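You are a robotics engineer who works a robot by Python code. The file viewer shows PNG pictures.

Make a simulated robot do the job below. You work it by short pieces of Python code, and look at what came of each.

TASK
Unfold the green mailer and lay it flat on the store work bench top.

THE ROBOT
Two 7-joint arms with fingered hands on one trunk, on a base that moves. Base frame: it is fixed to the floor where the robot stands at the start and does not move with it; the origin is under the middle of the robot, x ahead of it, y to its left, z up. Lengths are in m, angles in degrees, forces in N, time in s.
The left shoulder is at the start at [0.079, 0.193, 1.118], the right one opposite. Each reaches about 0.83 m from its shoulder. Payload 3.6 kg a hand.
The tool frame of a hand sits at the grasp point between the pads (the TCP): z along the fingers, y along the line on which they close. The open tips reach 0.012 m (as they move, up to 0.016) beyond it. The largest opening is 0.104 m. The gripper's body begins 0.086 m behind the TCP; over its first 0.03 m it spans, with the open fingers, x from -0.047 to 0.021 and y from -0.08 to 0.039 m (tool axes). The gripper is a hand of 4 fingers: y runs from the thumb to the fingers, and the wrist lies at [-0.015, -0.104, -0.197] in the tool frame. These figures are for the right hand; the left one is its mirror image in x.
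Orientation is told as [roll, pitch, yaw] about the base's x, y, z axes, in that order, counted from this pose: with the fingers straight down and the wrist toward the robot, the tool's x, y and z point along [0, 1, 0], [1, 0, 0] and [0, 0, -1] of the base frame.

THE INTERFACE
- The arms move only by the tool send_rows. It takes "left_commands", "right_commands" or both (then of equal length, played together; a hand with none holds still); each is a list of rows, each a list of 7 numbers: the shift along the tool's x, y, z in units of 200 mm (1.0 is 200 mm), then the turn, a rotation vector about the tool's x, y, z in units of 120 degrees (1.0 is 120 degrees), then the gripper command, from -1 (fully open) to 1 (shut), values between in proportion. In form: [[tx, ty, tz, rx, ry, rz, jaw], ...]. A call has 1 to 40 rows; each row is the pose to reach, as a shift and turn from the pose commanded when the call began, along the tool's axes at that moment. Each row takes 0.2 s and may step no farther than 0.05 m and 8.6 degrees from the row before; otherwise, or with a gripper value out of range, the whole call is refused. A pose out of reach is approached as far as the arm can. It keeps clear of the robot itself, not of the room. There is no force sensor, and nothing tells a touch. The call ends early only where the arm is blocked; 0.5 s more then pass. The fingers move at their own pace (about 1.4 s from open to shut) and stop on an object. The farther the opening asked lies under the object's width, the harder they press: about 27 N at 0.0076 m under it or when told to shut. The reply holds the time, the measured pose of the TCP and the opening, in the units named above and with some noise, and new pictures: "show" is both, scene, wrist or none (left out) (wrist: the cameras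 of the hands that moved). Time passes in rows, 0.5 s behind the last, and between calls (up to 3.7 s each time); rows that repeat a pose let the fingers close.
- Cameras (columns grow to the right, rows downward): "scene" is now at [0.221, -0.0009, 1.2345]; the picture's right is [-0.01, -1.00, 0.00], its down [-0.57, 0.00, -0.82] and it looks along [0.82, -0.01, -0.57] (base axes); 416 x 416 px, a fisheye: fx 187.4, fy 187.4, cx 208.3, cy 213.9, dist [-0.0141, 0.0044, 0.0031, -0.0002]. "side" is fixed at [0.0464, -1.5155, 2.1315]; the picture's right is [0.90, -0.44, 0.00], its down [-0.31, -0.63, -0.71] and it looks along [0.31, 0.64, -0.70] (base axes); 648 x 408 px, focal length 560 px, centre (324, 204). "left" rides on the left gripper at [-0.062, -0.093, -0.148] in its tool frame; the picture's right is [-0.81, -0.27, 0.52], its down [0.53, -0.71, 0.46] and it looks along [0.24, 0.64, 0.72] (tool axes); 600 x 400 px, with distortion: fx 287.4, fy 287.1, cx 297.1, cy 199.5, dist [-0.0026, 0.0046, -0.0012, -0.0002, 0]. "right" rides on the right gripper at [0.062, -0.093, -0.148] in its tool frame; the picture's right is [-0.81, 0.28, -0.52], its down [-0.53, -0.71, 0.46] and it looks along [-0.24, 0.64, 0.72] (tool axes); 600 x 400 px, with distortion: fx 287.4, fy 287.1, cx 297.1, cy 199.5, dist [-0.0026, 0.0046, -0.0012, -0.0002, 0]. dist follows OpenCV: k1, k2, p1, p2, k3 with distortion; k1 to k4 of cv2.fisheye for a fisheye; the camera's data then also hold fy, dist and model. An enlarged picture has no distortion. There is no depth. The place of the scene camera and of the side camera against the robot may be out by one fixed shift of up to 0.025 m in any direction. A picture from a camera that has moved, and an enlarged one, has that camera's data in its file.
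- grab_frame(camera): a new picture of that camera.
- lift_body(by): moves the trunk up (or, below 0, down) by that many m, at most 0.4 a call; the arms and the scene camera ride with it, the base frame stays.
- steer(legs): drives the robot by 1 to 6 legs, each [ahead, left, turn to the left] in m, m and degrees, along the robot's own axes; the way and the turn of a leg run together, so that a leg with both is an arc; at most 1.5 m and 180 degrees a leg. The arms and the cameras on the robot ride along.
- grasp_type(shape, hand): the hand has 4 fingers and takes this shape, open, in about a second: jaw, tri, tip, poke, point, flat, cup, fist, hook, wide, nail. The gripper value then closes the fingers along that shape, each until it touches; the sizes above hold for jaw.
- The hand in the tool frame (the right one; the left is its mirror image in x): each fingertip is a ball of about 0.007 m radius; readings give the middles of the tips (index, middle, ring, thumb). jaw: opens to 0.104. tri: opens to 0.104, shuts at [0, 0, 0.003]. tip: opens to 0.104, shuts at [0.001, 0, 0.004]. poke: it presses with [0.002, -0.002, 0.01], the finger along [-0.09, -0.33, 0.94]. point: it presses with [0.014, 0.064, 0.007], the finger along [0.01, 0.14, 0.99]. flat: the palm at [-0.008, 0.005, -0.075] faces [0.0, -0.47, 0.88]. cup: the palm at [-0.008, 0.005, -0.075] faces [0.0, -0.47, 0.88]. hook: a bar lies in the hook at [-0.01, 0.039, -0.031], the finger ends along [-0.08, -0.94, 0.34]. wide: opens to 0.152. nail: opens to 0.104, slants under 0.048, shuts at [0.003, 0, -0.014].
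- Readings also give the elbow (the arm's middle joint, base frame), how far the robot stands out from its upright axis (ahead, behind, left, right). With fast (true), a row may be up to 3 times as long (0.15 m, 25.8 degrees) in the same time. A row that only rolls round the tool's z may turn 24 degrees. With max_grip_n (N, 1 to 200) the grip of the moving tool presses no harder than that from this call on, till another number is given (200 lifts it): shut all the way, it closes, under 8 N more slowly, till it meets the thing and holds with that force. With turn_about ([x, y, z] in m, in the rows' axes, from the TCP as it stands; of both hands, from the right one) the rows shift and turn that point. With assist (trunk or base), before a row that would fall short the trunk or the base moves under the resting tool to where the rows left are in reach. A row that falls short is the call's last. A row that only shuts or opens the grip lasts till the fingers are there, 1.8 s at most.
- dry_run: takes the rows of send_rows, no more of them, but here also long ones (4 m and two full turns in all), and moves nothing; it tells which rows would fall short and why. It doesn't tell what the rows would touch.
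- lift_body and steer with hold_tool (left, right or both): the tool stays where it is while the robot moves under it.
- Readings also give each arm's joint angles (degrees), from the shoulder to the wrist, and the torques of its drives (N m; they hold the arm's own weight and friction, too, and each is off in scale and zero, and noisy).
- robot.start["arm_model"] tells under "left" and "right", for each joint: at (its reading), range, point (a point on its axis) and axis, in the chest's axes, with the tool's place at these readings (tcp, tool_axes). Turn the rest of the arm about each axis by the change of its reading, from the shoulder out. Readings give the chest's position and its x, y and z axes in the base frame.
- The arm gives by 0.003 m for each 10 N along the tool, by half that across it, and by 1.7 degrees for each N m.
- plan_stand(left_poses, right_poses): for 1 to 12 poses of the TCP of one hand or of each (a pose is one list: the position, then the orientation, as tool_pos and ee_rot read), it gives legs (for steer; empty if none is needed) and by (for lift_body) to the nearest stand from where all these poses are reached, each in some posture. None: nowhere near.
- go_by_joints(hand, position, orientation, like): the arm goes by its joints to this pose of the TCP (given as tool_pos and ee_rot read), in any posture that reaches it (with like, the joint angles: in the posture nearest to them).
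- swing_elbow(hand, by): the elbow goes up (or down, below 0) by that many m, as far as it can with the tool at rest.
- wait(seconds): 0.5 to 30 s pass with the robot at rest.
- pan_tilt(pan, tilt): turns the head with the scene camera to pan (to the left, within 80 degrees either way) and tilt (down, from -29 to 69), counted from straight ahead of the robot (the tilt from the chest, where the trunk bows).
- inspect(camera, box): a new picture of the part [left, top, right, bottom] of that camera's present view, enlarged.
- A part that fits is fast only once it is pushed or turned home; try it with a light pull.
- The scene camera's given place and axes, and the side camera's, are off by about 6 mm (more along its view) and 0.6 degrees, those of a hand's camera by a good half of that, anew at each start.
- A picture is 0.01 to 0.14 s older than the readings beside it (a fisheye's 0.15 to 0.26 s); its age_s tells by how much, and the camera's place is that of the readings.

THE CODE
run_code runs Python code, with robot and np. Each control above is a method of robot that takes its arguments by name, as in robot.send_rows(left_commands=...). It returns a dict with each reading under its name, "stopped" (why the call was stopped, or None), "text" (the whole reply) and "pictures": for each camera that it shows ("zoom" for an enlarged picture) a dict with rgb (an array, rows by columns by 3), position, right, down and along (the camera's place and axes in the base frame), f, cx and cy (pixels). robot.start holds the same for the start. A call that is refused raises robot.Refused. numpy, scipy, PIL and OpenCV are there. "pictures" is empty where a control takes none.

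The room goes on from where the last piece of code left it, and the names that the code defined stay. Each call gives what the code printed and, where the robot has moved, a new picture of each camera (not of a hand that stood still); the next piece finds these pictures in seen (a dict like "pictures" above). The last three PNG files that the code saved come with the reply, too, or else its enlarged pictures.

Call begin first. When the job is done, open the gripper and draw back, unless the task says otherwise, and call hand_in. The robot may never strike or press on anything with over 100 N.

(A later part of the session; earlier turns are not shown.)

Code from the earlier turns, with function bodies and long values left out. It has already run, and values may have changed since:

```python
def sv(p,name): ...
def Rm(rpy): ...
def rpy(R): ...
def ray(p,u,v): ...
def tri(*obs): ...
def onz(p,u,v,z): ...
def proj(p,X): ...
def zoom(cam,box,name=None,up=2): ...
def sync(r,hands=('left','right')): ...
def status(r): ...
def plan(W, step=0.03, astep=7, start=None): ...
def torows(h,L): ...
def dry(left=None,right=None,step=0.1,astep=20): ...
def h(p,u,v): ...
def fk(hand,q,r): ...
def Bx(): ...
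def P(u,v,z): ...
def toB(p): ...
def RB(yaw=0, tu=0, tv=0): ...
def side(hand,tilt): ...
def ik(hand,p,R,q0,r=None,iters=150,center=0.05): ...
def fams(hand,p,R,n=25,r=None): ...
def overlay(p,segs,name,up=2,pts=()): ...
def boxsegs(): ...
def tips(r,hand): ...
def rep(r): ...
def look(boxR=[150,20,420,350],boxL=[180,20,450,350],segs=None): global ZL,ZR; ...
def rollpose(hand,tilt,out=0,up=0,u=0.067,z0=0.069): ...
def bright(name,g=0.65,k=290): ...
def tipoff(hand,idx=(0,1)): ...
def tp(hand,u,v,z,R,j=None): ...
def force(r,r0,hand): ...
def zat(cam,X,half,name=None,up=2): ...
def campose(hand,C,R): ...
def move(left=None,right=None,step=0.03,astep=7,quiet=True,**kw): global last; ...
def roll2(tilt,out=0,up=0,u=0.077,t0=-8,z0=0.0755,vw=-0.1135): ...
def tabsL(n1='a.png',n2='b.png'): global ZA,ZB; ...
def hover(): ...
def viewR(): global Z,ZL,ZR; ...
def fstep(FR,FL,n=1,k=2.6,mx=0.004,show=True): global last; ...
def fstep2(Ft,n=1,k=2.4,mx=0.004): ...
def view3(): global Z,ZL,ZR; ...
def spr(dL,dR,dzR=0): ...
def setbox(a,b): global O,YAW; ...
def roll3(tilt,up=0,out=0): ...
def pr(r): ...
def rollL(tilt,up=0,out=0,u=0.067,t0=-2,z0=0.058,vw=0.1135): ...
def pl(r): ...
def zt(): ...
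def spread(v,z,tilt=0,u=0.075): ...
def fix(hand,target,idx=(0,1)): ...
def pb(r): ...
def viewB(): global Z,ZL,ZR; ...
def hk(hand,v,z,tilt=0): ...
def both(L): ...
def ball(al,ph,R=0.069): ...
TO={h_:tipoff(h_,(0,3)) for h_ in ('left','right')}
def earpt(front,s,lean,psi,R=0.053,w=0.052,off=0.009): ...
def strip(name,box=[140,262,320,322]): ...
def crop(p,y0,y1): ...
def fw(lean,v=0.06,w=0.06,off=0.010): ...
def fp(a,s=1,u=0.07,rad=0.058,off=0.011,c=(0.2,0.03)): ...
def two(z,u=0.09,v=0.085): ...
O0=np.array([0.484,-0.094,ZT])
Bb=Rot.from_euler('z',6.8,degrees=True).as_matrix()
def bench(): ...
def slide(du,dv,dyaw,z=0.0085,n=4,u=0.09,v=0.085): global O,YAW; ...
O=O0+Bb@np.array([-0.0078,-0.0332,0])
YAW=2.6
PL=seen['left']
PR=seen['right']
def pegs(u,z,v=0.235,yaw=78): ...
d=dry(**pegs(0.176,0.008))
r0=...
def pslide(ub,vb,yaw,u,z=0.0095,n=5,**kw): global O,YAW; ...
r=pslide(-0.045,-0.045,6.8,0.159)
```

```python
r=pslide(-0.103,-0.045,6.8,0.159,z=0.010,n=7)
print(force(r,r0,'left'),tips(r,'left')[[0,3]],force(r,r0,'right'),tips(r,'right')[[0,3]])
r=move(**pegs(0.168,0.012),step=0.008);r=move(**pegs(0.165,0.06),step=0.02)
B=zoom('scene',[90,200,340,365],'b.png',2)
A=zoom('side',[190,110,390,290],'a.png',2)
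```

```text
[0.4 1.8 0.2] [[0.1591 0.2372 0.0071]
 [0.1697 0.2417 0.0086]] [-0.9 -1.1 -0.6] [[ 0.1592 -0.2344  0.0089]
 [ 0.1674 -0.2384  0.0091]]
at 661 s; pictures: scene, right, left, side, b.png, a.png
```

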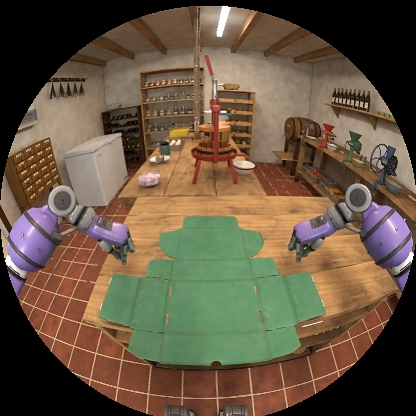

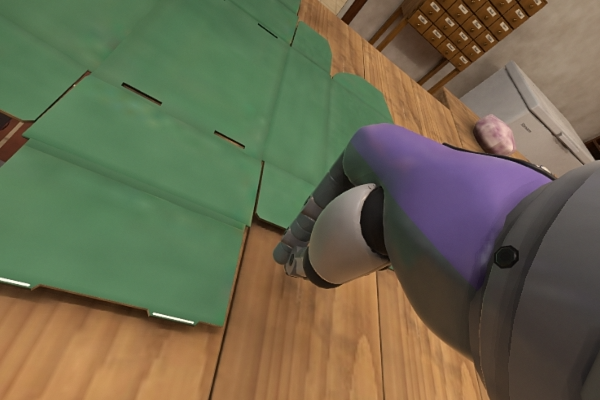

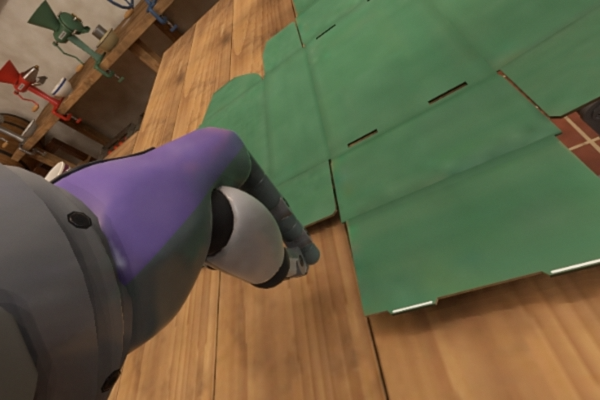

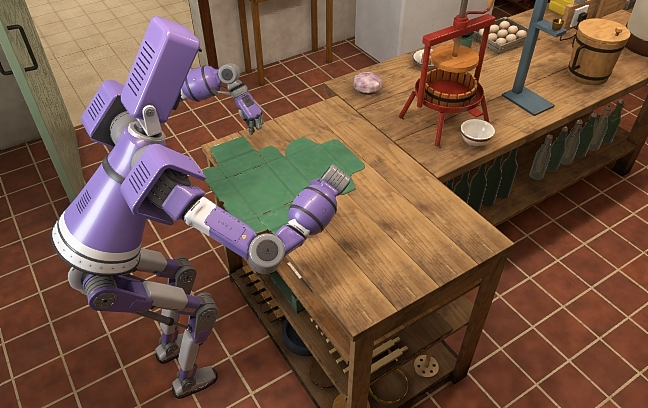

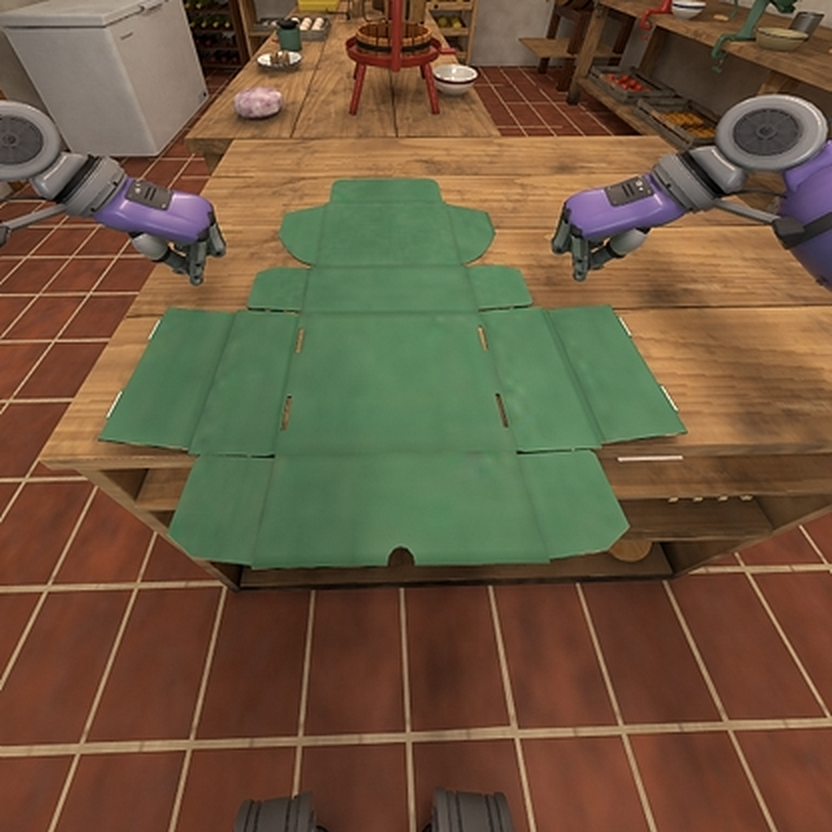

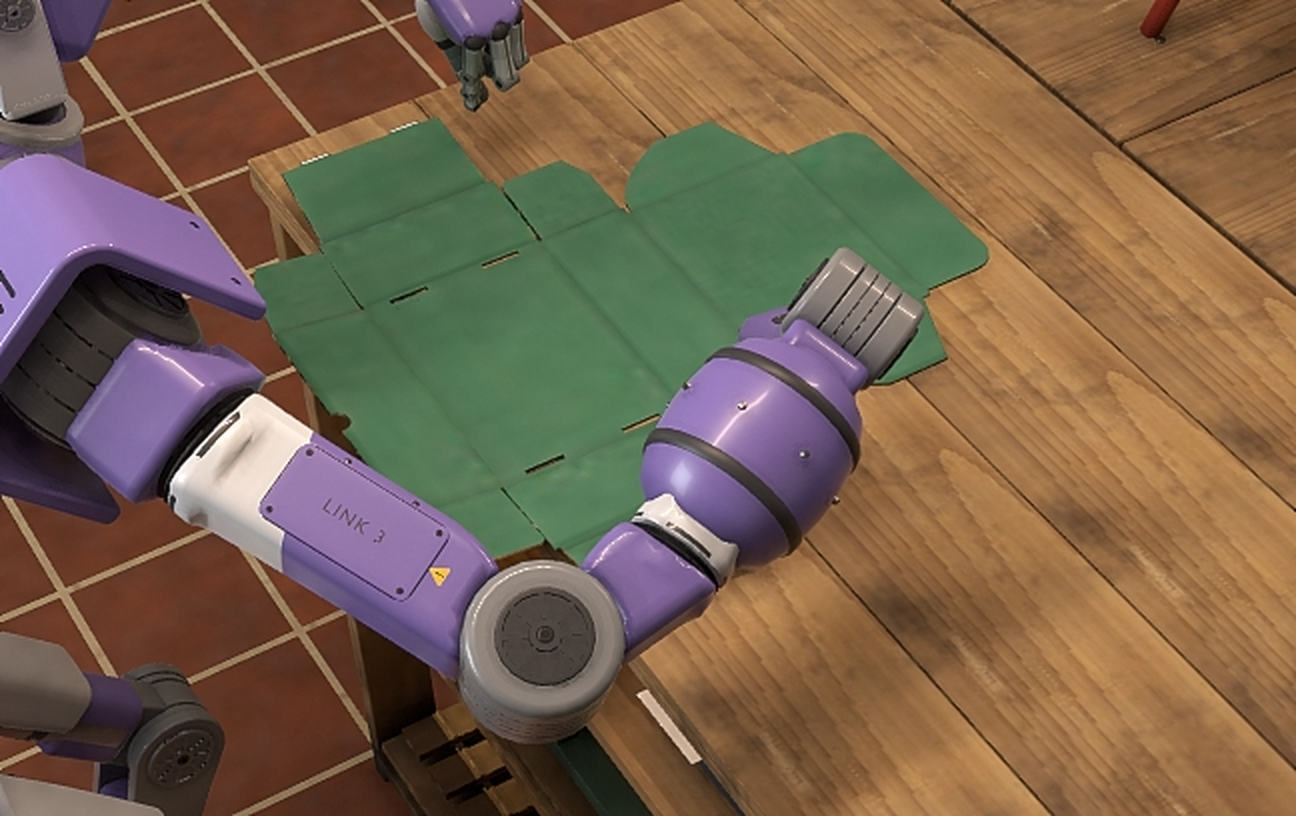

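```python
PL=seen['left'];PR=seen['right']
for nm,p,q,z in [('L corner B',PL,(330,160),0.819),('L corner F',PL,(498,71),0.819),('R corner B',PR,(263,161),0.819),('R corner F',PR,(89,71),0.819)]:
    print(nm,toB(onz(p,*q,z)))
TO['left']=tipoff('left',(0,3));TO['right']=tipoff('right',(0,3))
Rl=RB(-80,-5,0);Rr=RB(80,5,0)
d=dry(left=[tp('left',-0.06,0.07,0.06,Rl),tp('left',-0.06,0.07,-0.005,Rl),tp('left',-0.035,0.17,-0.005,Rl)],right=[tp('right',0.05,-0.05,0.06,Rr),tp('right',0.05,-0.05,0.008,Rr),tp('right',0.05,-0.05,0.008,Rr)])
if 'every row is in reach' in d['text']:
    r=move(left=[tp('left',-0.06,0.07,0.06,Rl)],right=[tp('right',0.05,-0.05,0.06,Rr)]);r0=r
    r=move(right=[tp('right',0.05,-0.05,0.02,Rr),tp('right',0.05,-0.05,0.008,Rr)],step=0.012);print(force(r,r0,'right'),tips(r,'right')[[0,3]])
    B=zoom('scene',[110,290,310,390],'a.png',2)
    r=move(left=[tp('left',-0.06,0.07,0.02,Rl),tp('left',-0.06,0.07,-0.002,Rl)],step=0.008);print(force(r,r0,'left'),tips(r,'left')[[0,3]])
    robot.wait(seconds=1.5)
    B=zoom('scene',[110,290,310,390],'b.png',2)
    r=move(left=[tp('left',-0.06,0.07,0.06,Rl)],step=0.012)
    B=zoom('scene',[110,290,310,390],'c.png',2)
```

```text
L corner B [ 0.1556  0.1196 -0.0015]
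L corner F [ 0.0008  0.1176 -0.0015]
R corner B [ 0.1539 -0.1173 -0.0015]
R corner F [-0.0032 -0.1149 -0.0015]
left hand would fall short: row 3, 4 (row 3: joint 4 at its end (1 is at the shoulder); short by 0.049 m and 1.0 degrees; another posture of the arm reaches the last pose; with assist the robot looks for a place from which the rows are in reach)
left fingertips at the last pose, as now bent (base frame): [[0.329, 0.014, 0.814], [0.339, 0.024, 0.864], [0.354, 0.033, 0.872], [0.339, 0.019, 0.815]]
right fingertips at the last pose, as now bent (base frame): [[0.437, -0.195, 0.828], [0.449, -0.204, 0.877], [0.465, -0.209, 0.886], [0.446, -0.198, 0.829]]
at 663 s; pictures: scene, side
```

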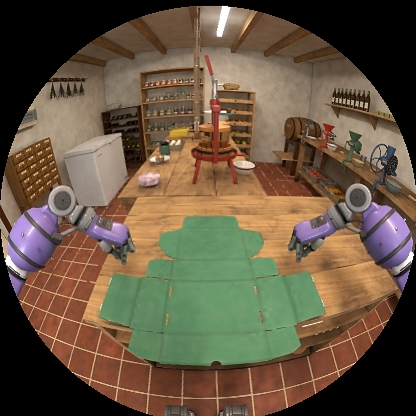

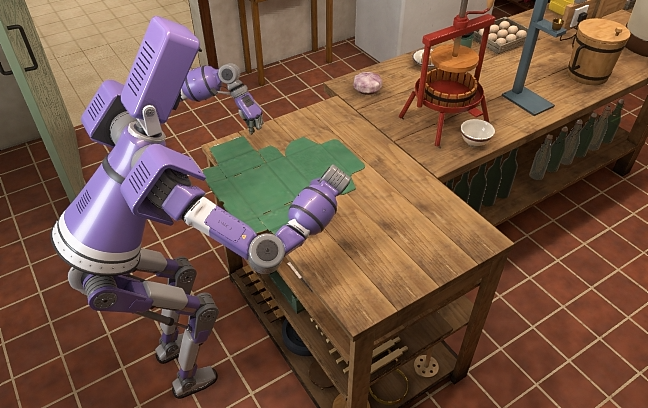

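```python
for (yw,tu,tv) in [(-90,-10,12),(-90,-15,20),(-95,-15,10)]:
    Rl=RB(yw,tu,tv);print(yw,tu,tv)
    d=dry(left=[tp('left',-0.06,0.08,0.045,Rl),tp('left',-0.06,0.08,-0.005,Rl),tp('left',-0.04,0.17,0.045,Rl),tp('left',-0.035,0.17,-0.005,Rl)])
```

```text
-90 -10 12
every row is in reach
left fingertips at the last pose, as now bent (base frame): [[0.329, 0.015, 0.815], [0.349, 0.029, 0.861], [0.366, 0.035, 0.865], [0.339, 0.018, 0.814]]
-90 -15 20
every row is in reach
left fingertips at the last pose, as now bent (base frame): [[0.329, 0.015, 0.816], [0.355, 0.034, 0.857], [0.372, 0.041, 0.859], [0.339, 0.018, 0.813]]
-95 -15 10
every row is in reach
left fingertips at the last pose, as now bent (base frame): [[0.329, 0.015, 0.815], [0.347, 0.032, 0.86], [0.364, 0.038, 0.865], [0.34, 0.018, 0.814]]
at 665 s; pictures: scene, side
```

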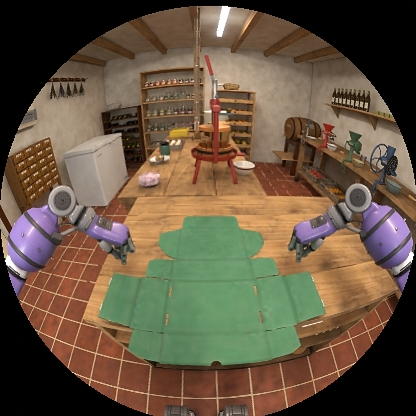

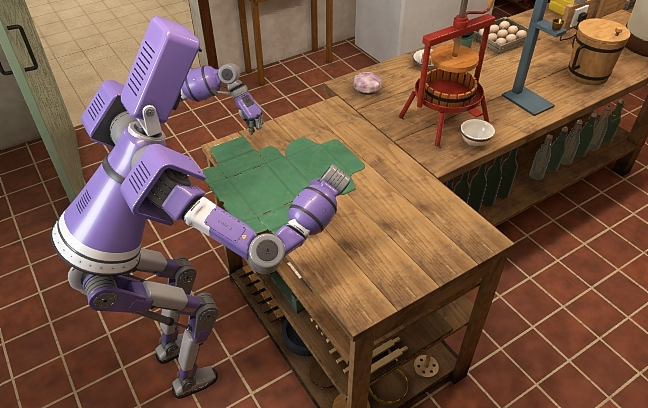

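```python
Rl=RB(-90,-10,12);Rr=RB(80,5,0)
r=move(left=[tp('left',-0.06,0.08,0.045,Rl)],right=[tp('right',0.05,-0.06,0.05,Rr)]);r0=r
r=move(right=[tp('right',0.05,-0.06,0.02,Rr),tp('right',0.05,-0.06,0.008,Rr)],step=0.012);print(force(r,r0,'right'),tips(r,'right')[[0,3]])
B=zoom('scene',[110,290,310,390],'a.png',2)
r=move(left=[tp('left',-0.06,0.08,0.02,Rl),tp('left',-0.06,0.08,-0.002,Rl)],step=0.008);print(force(r,r0,'left'),tips(r,'left')[[0,3]])
robot.wait(seconds=1.5)
B=zoom('scene',[110,290,310,390],'b.png',2)
r=move(left=[tp('left',-0.06,0.08,0.045,Rl)],step=0.012)
B=zoom('scene',[110,290,310,390],'c.png',2)
```

```text
[-0.1  1.5 -7.3] [[ 0.0447 -0.0609  0.0102]
 [ 0.0529 -0.0646  0.0098]]
[-1.5  0.5 -2.1] [[-0.0635  0.0797 -0.0018]
 [-0.0528  0.0814 -0.0027]]
at 677 s; pictures: scene, right, left, side, a.png, b.png, c.png
```

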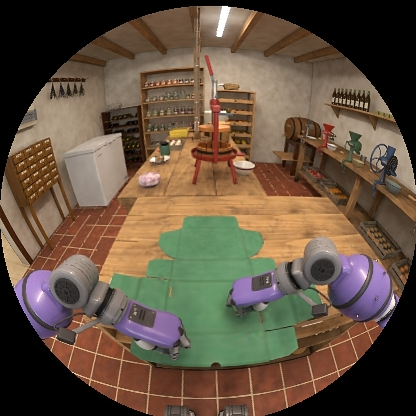

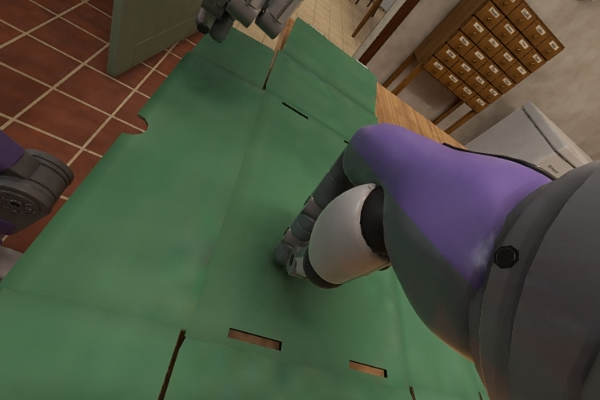

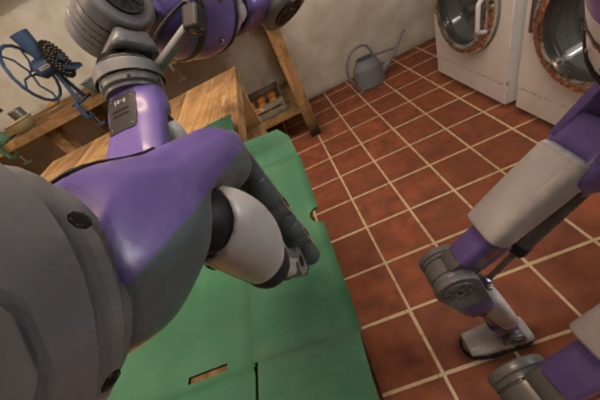

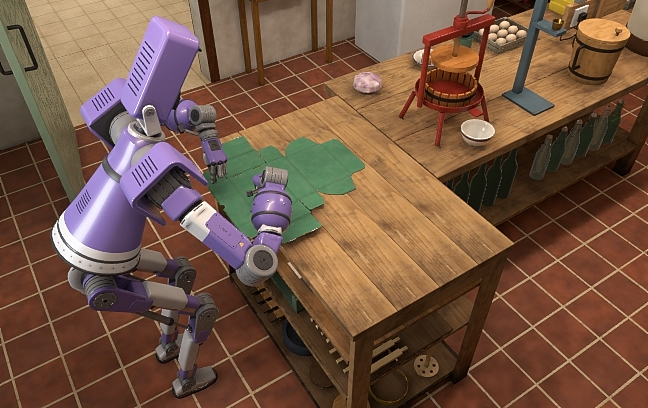

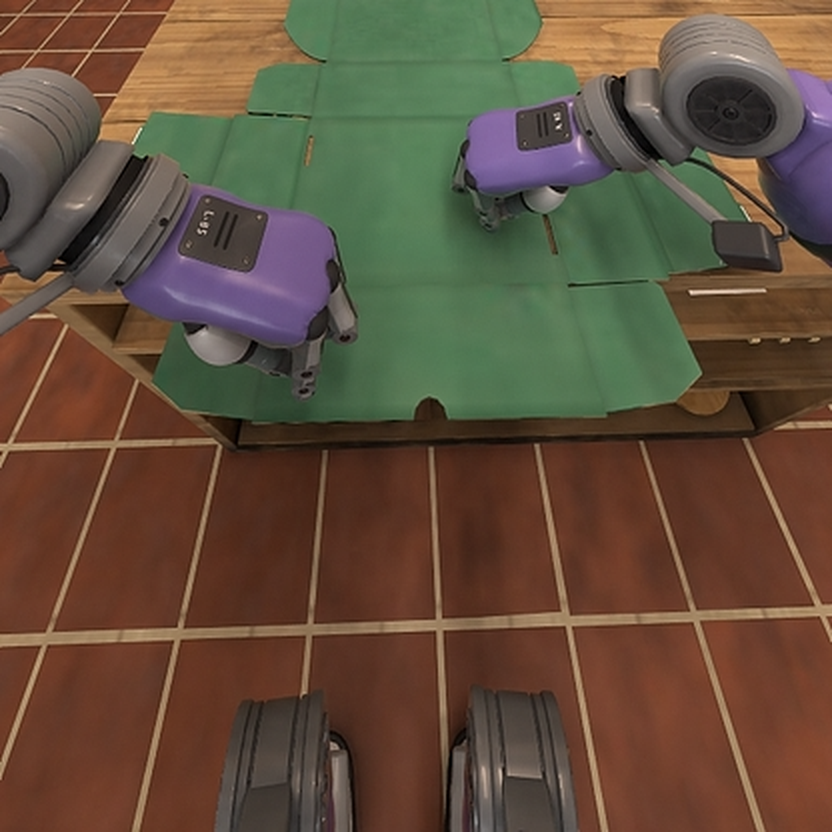

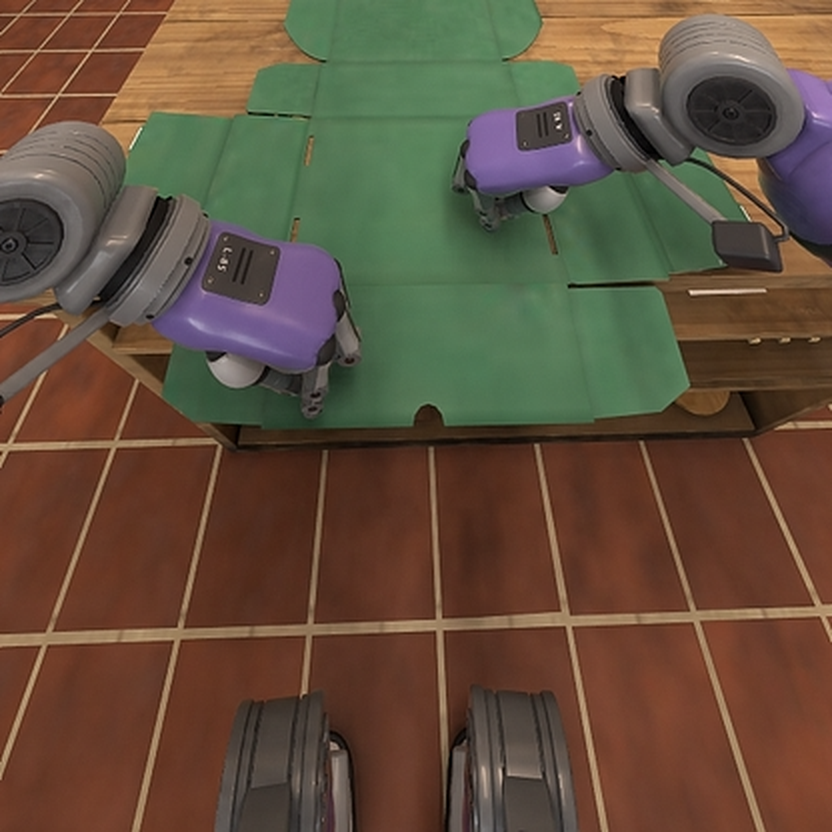

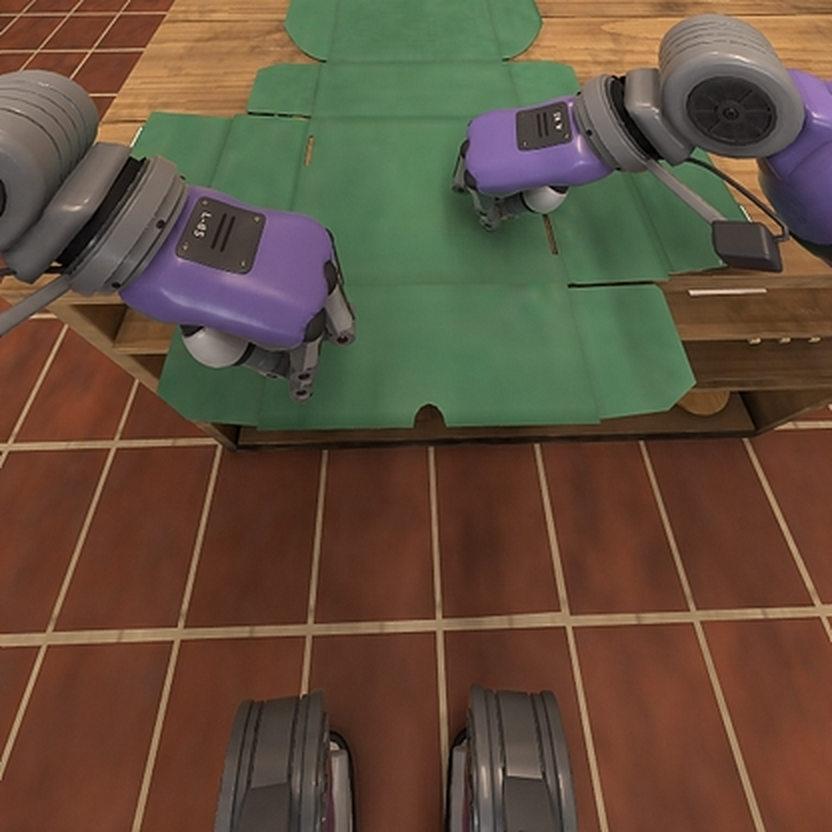

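```python
TO['left']=tipoff('left',(0,3));TO['right']=tipoff('right',(0,3))
def pegs(u,z,v=0.238,yaw=90): return dict(left=[tp('left',u,v,z,RB(-yaw,-8,10))],right=[tp('right',u,-v,z,RB(yaw,8,10))])
r=move(right=[tp('right',0.05,-0.06,0.05,Rr)],step=0.015)
a=pegs(-0.025,0.05);b=pegs(-0.025,0.011)
d=dry(left=a['left']+b['left'],right=a['right']+b['right'])
if 'every row is in reach' in d['text']:
    r=move(**a);r0=r
    TO['left']=tipoff('left',(0,3));TO['right']=tipoff('right',(0,3))
    r=move(**pegs(-0.025,0.012),step=0.012)
    print(force(r,r0,'left'),tips(r,'left')[[0,3]],force(r,r0,'right'),tips(r,'right')[[0,3]])
B=zoom('scene',[80,200,350,375],'b.png',2)
```

```text
every row is in reach
left fingertips at the last pose, as now bent (base frame): [[0.332, 0.083, 0.831], [0.351, 0.095, 0.877], [0.367, 0.101, 0.883], [0.341, 0.086, 0.83]]
right fingertips at the last pose, as now bent (base frame): [[0.386, -0.392, 0.832], [0.406, -0.4, 0.878], [0.424, -0.402, 0.884], [0.395, -0.394, 0.831]]
[-0.3 -0.  -0.5] [[-0.0266  0.2393  0.0102]
 [-0.0168  0.2425  0.0099]] [-0.   0.2  0.2] [[-0.0292 -0.2387  0.0135]
 [-0.02   -0.2424  0.0115]]
at 684 s; pictures: scene, right, left, side, b.png
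```

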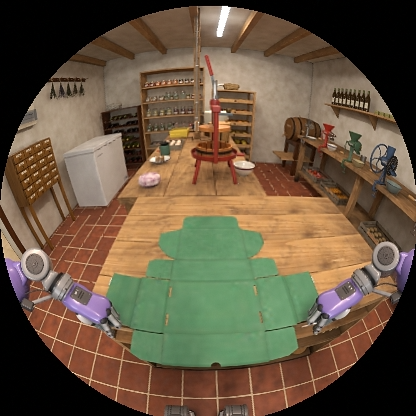

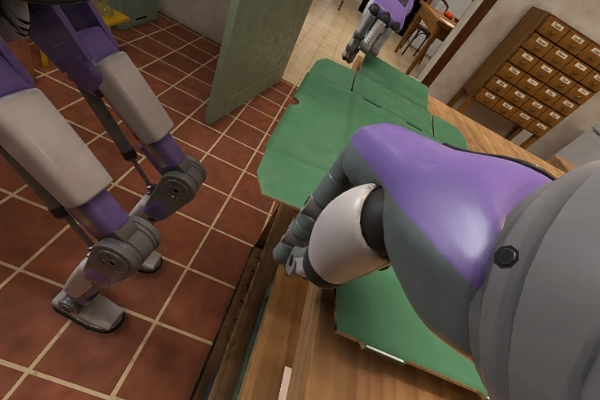

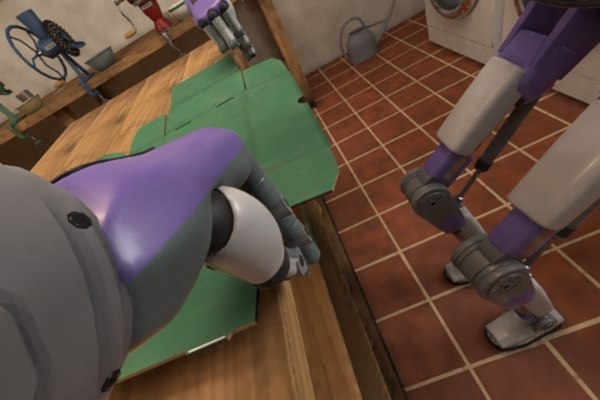

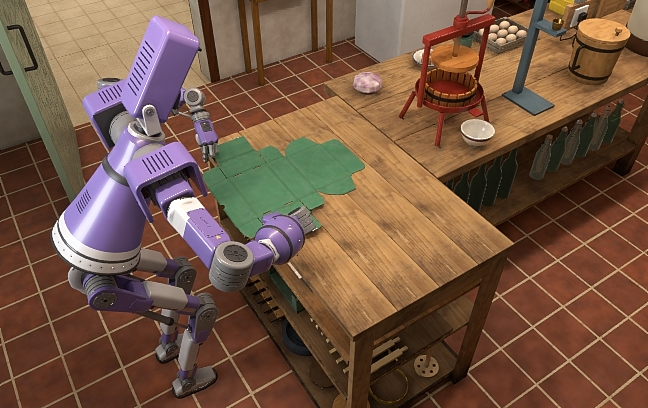

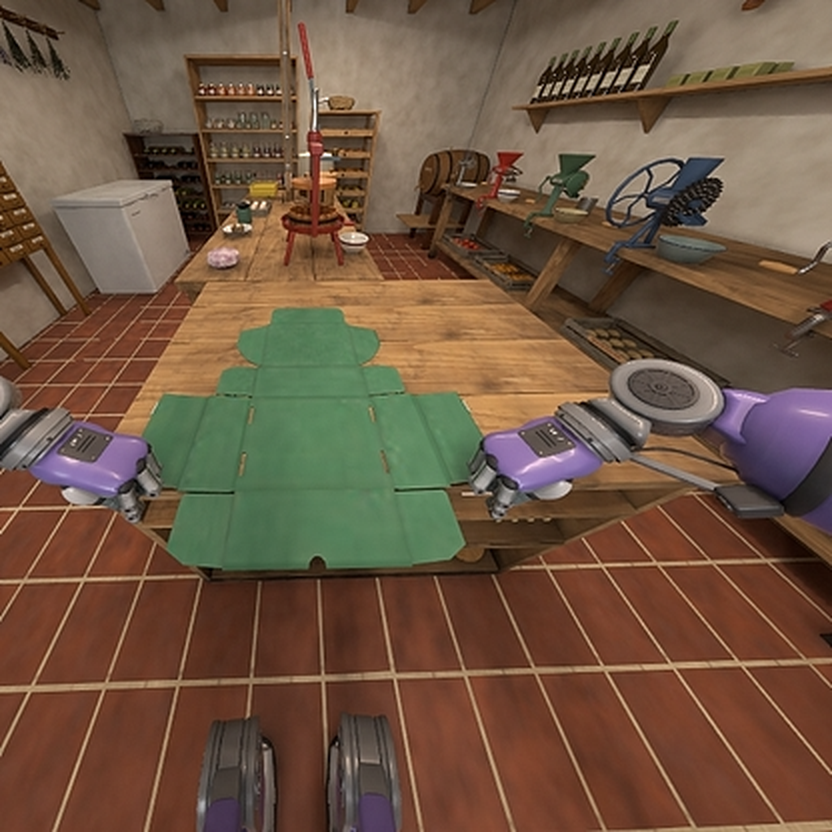

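```python
TO['left']=tipoff('left',(3,));TO['right']=tipoff('right',(3,))
r=move(**pegs(-0.006,0.0112),step=0.005)
print(force(r,r0,'left'),tips(r,'left')[[0,3]],force(r,r0,'right'),tips(r,'right')[[0,3]])
r=pslide(-0.093,-0.045,6.8,-0.005,z=0.0112,n=3)
print(force(r,r0,'left'),tips(r,'left')[[0,3]],force(r,r0,'right'),tips(r,'right')[[0,3]])
B=zoom('scene',[110,260,310,380],'b.png',2)
```

```text
[ 0.1 -0.1  0.9] [[-0.0133  0.237   0.01  ]
 [-0.0035  0.2402  0.0097]] [ 0.   1.2 -0.5] [[-0.0151 -0.2349  0.0137]
 [-0.006  -0.2387  0.0116]]
[1.  0.1 1.2] [[-0.0124  0.2365  0.0115]
 [-0.0026  0.2397  0.0112]] [ 0.   1.2 -0.7] [[-0.0134 -0.2355  0.0146]
 [-0.0043 -0.2393  0.0126]]
at 689 s; pictures: scene, right, left, side, b.png
```

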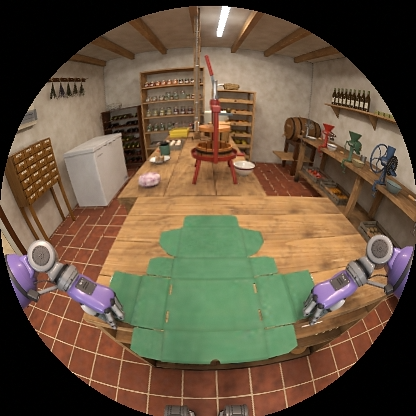

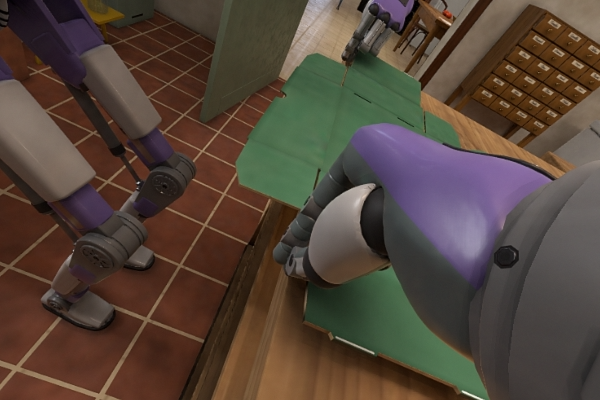

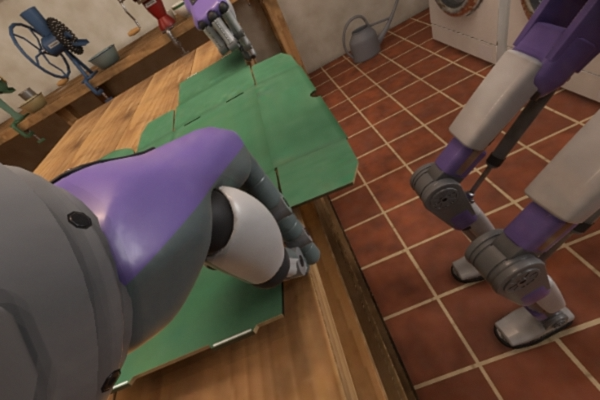

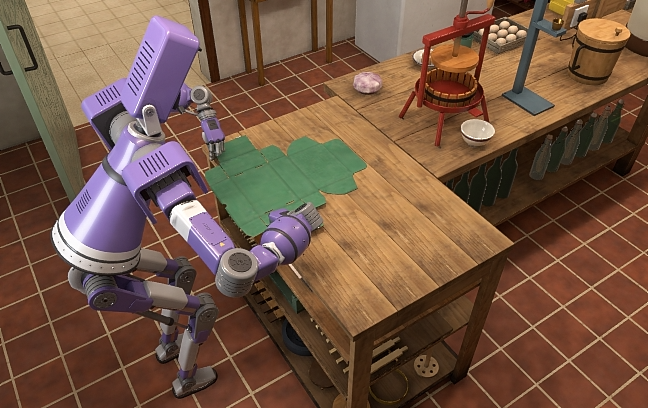

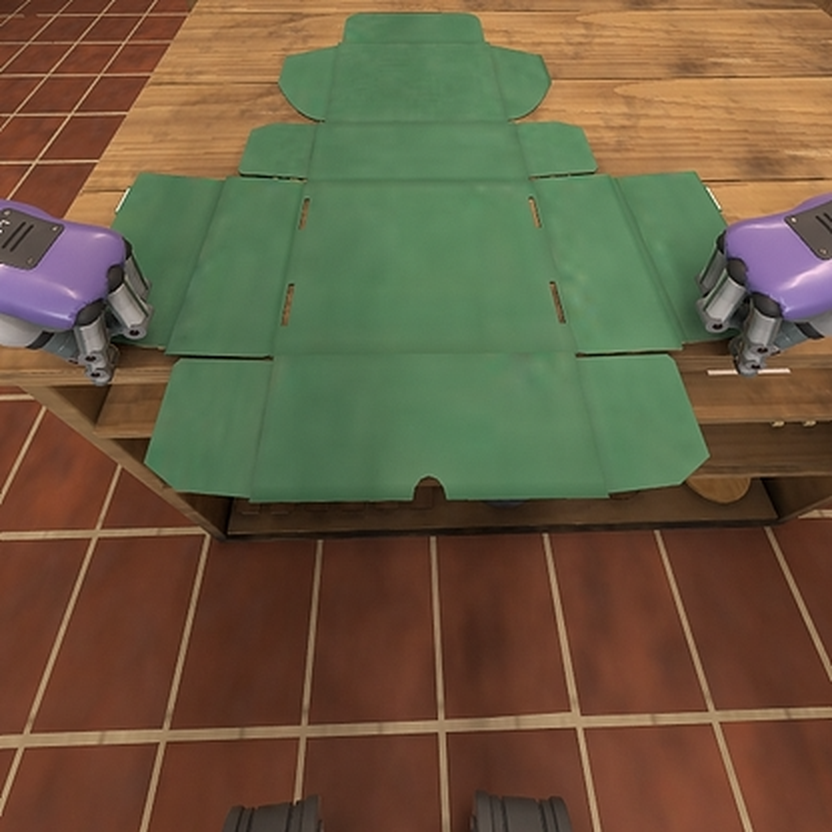

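```python
r=pslide(-0.05,-0.045,6.8,-0.005,z=0.0105,n=6)
print(force(r,r0,'left'),tips(r,'left')[[0,3]],force(r,r0,'right'),tips(r,'right')[[0,3]])
B=zoom('scene',[100,200,320,370],'a.png',2)
r=pslide(0.010,-0.045,6.8,-0.005,z=0.0100,n=8)
print(force(r,r0,'left'),tips(r,'left')[[0,3]],force(r,r0,'right'),tips(r,'right')[[0,3]])
r=move(**pegs(-0.016,0.014),step=0.006);r=move(**pegs(-0.02,0.09),step=0.02)
B=zoom('scene',[90,190,340,345],'b.png',2)
A=zoom('side',[215,100,405,280],'c.png',2)
```

```text
[1.2 0.9 3.4] [[-0.0132  0.237   0.0101]
 [-0.0034  0.2403  0.0098]] [0.6 1.7 0.3] [[-0.0152 -0.2355  0.0133]
 [-0.0061 -0.2393  0.0113]]
[1.2 0.2 3.2] [[-0.0119  0.2369  0.0113]
 [-0.0027  0.2407  0.0097]] [1.  1.8 2.2] [[-0.014  -0.2366  0.012 ]
 [-0.0049 -0.2404  0.0099]]
at 699 s; pictures: scene, right, left, side, a.png, b.png, c.png
```

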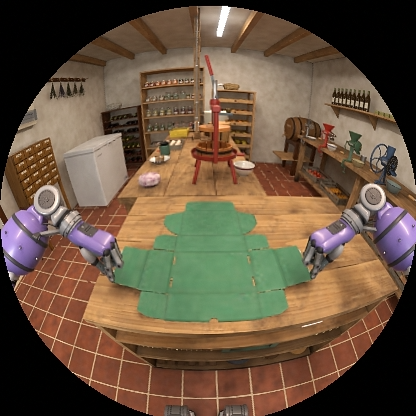

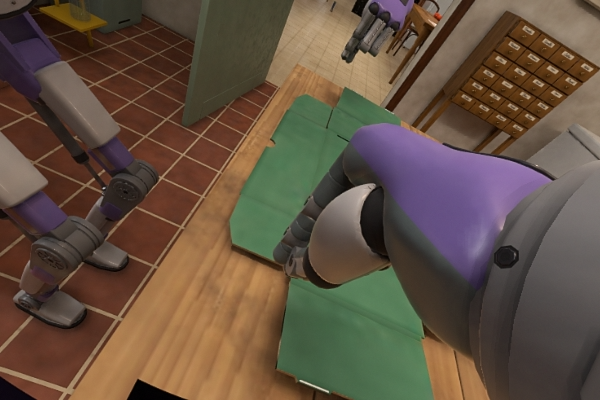

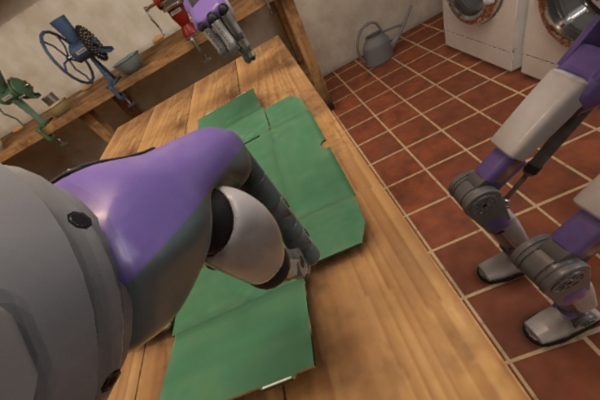

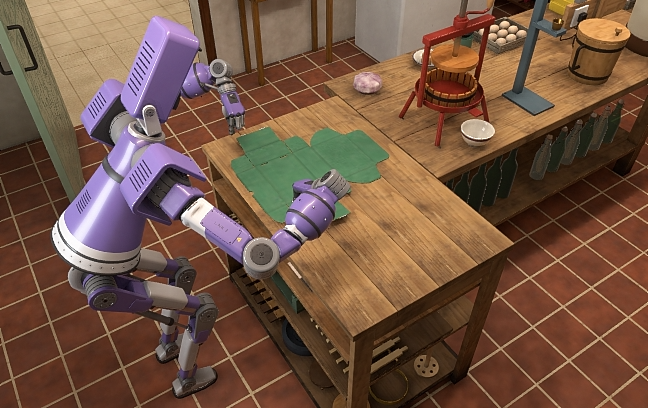

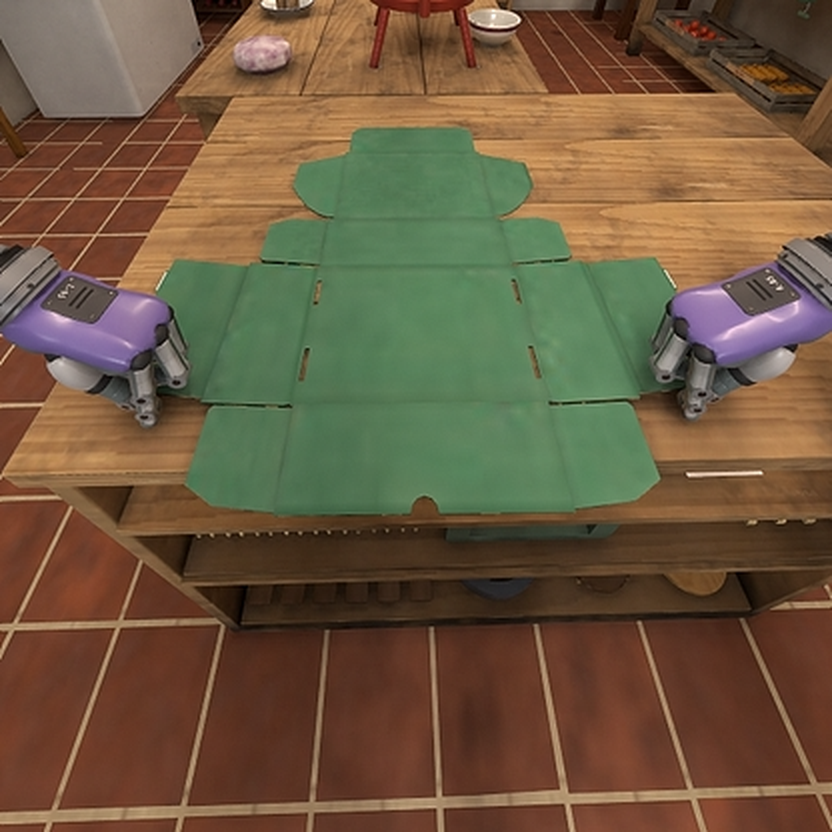

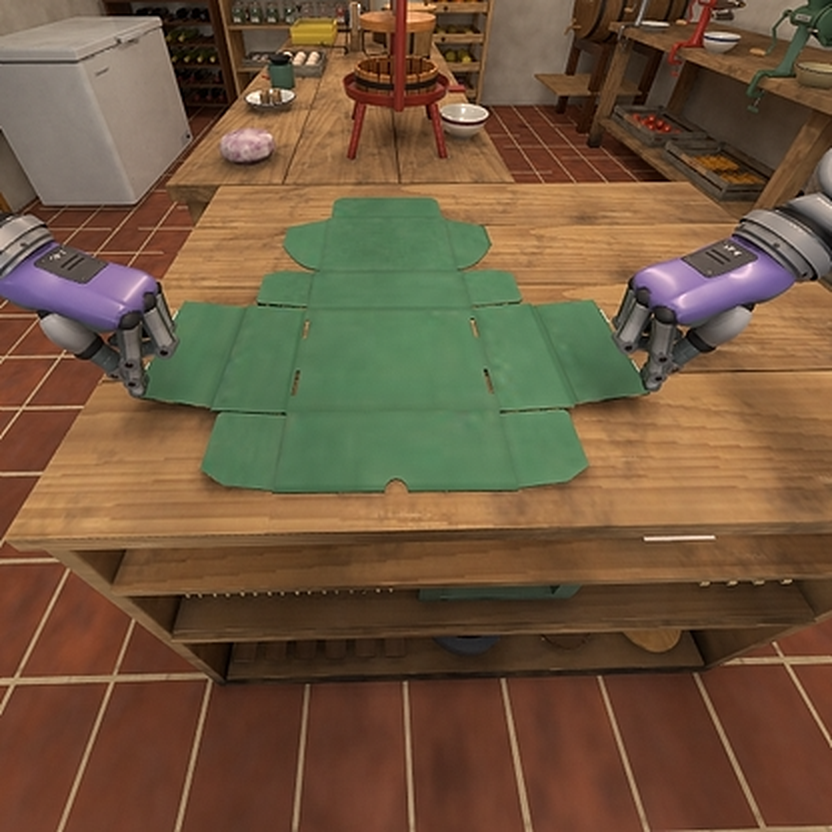

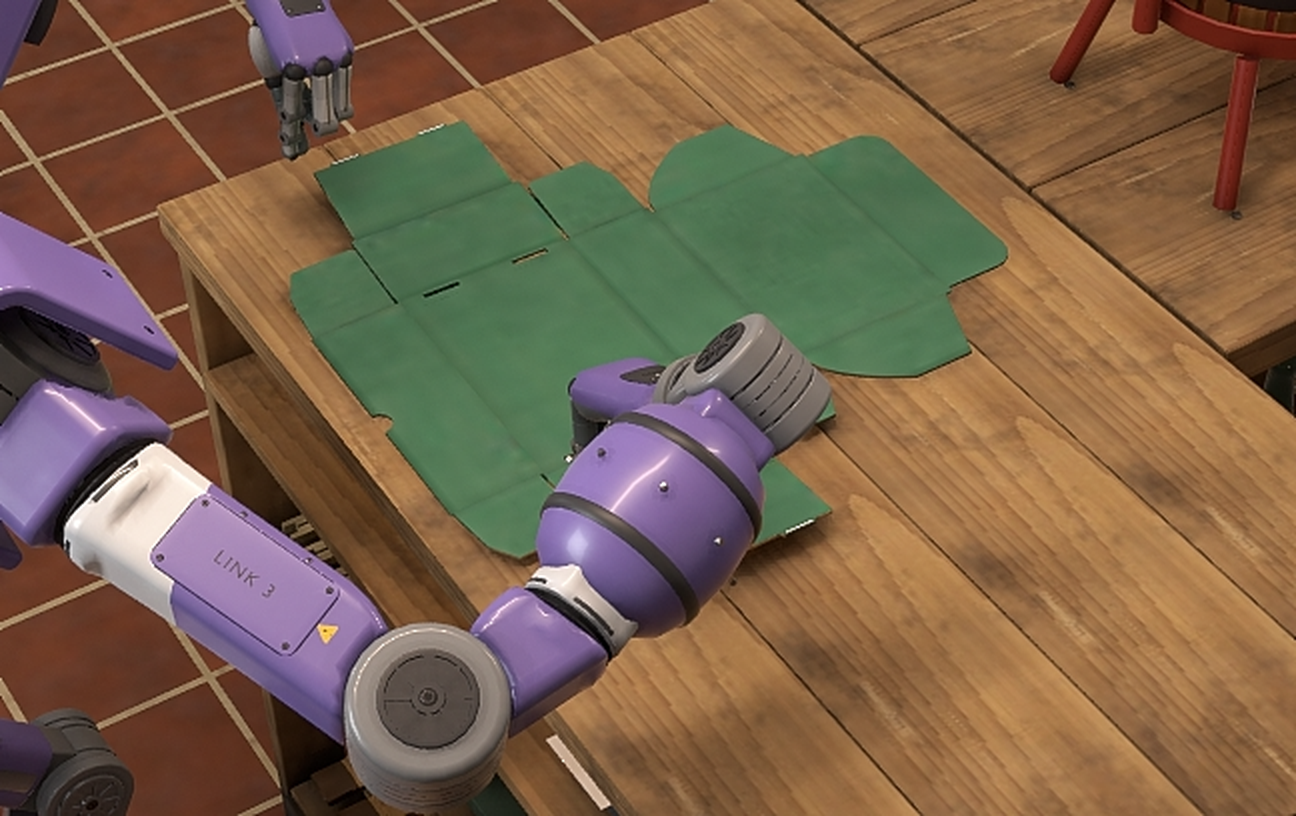

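```python
TO['left']=tipoff('left',(0,3));TO['right']=tipoff('right',(0,3))
def pr(u,v,z,yaw=80,tv=0): return dict(left=[tp('left',u,v,z,RB(-yaw,-3,tv))],right=[tp('right',u,-v,z,RB(yaw,3,tv))])
def press(u,v,yaw=80,tv=0,hold=1.5):
    a=pr(u,v,0.04,yaw,tv);b=pr(u,v,0.008,yaw,tv)
    d=robot.dry_run(**{h_+'_commands':torows(h_,plan({h_:a[h_]+b[h_]},0.1,20)[h_]) for h_ in ('left',)})
    e=robot.dry_run(**{h_+'_commands':torows(h_,plan({h_:a[h_]+b[h_]},0.1,20)[h_]) for h_ in ('right',)})
    if 'every row is in reach' not in d['text'] or 'every row is in reach' not in e['text']: print(d['text'],e['text']);return
    r0=move(**a);r=move(**pr(u,v,0.016,yaw,tv),step=0.012);r=move(**b,step=0.008)
    print((u,v),force(r,r0,'left'),tips(r,'left')[[0,3],2],force(r,r0,'right'),tips(r,'right')[[0,3],2])
    robot.wait(seconds=hold);return move(**a,step=0.015)
press(0.004,0.085,85,3)
press(0.076,0.202,80)
press(0.195,0.163,55,-3)
r=move(**pr(0.12,0.24,0.12,65))
B=zoom('scene',[90,190,340,345],'b.png',2)
A=zoom('side',[215,100,405,280],'c.png',2)
```

```text
(0.004, 0.085) [ -0.8  -3.3 -12.5] [0.0114 0.0118] [-0.9  2.1 -8.6] [0.0116 0.0121]
(0.076, 0.202) [ -0.4  -3.  -11. ] [0.0107 0.0123] [-0.6  0.4 -6.5] [0.0119 0.012 ]
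(0.195, 0.163) [ 0.4 -2.1 -8.4] [0.0107 0.0121] [ 0.2  1.2 -7.7] [0.0112 0.0114]
at 722 s; pictures: scene, right, left, side, b.png, c.png
```

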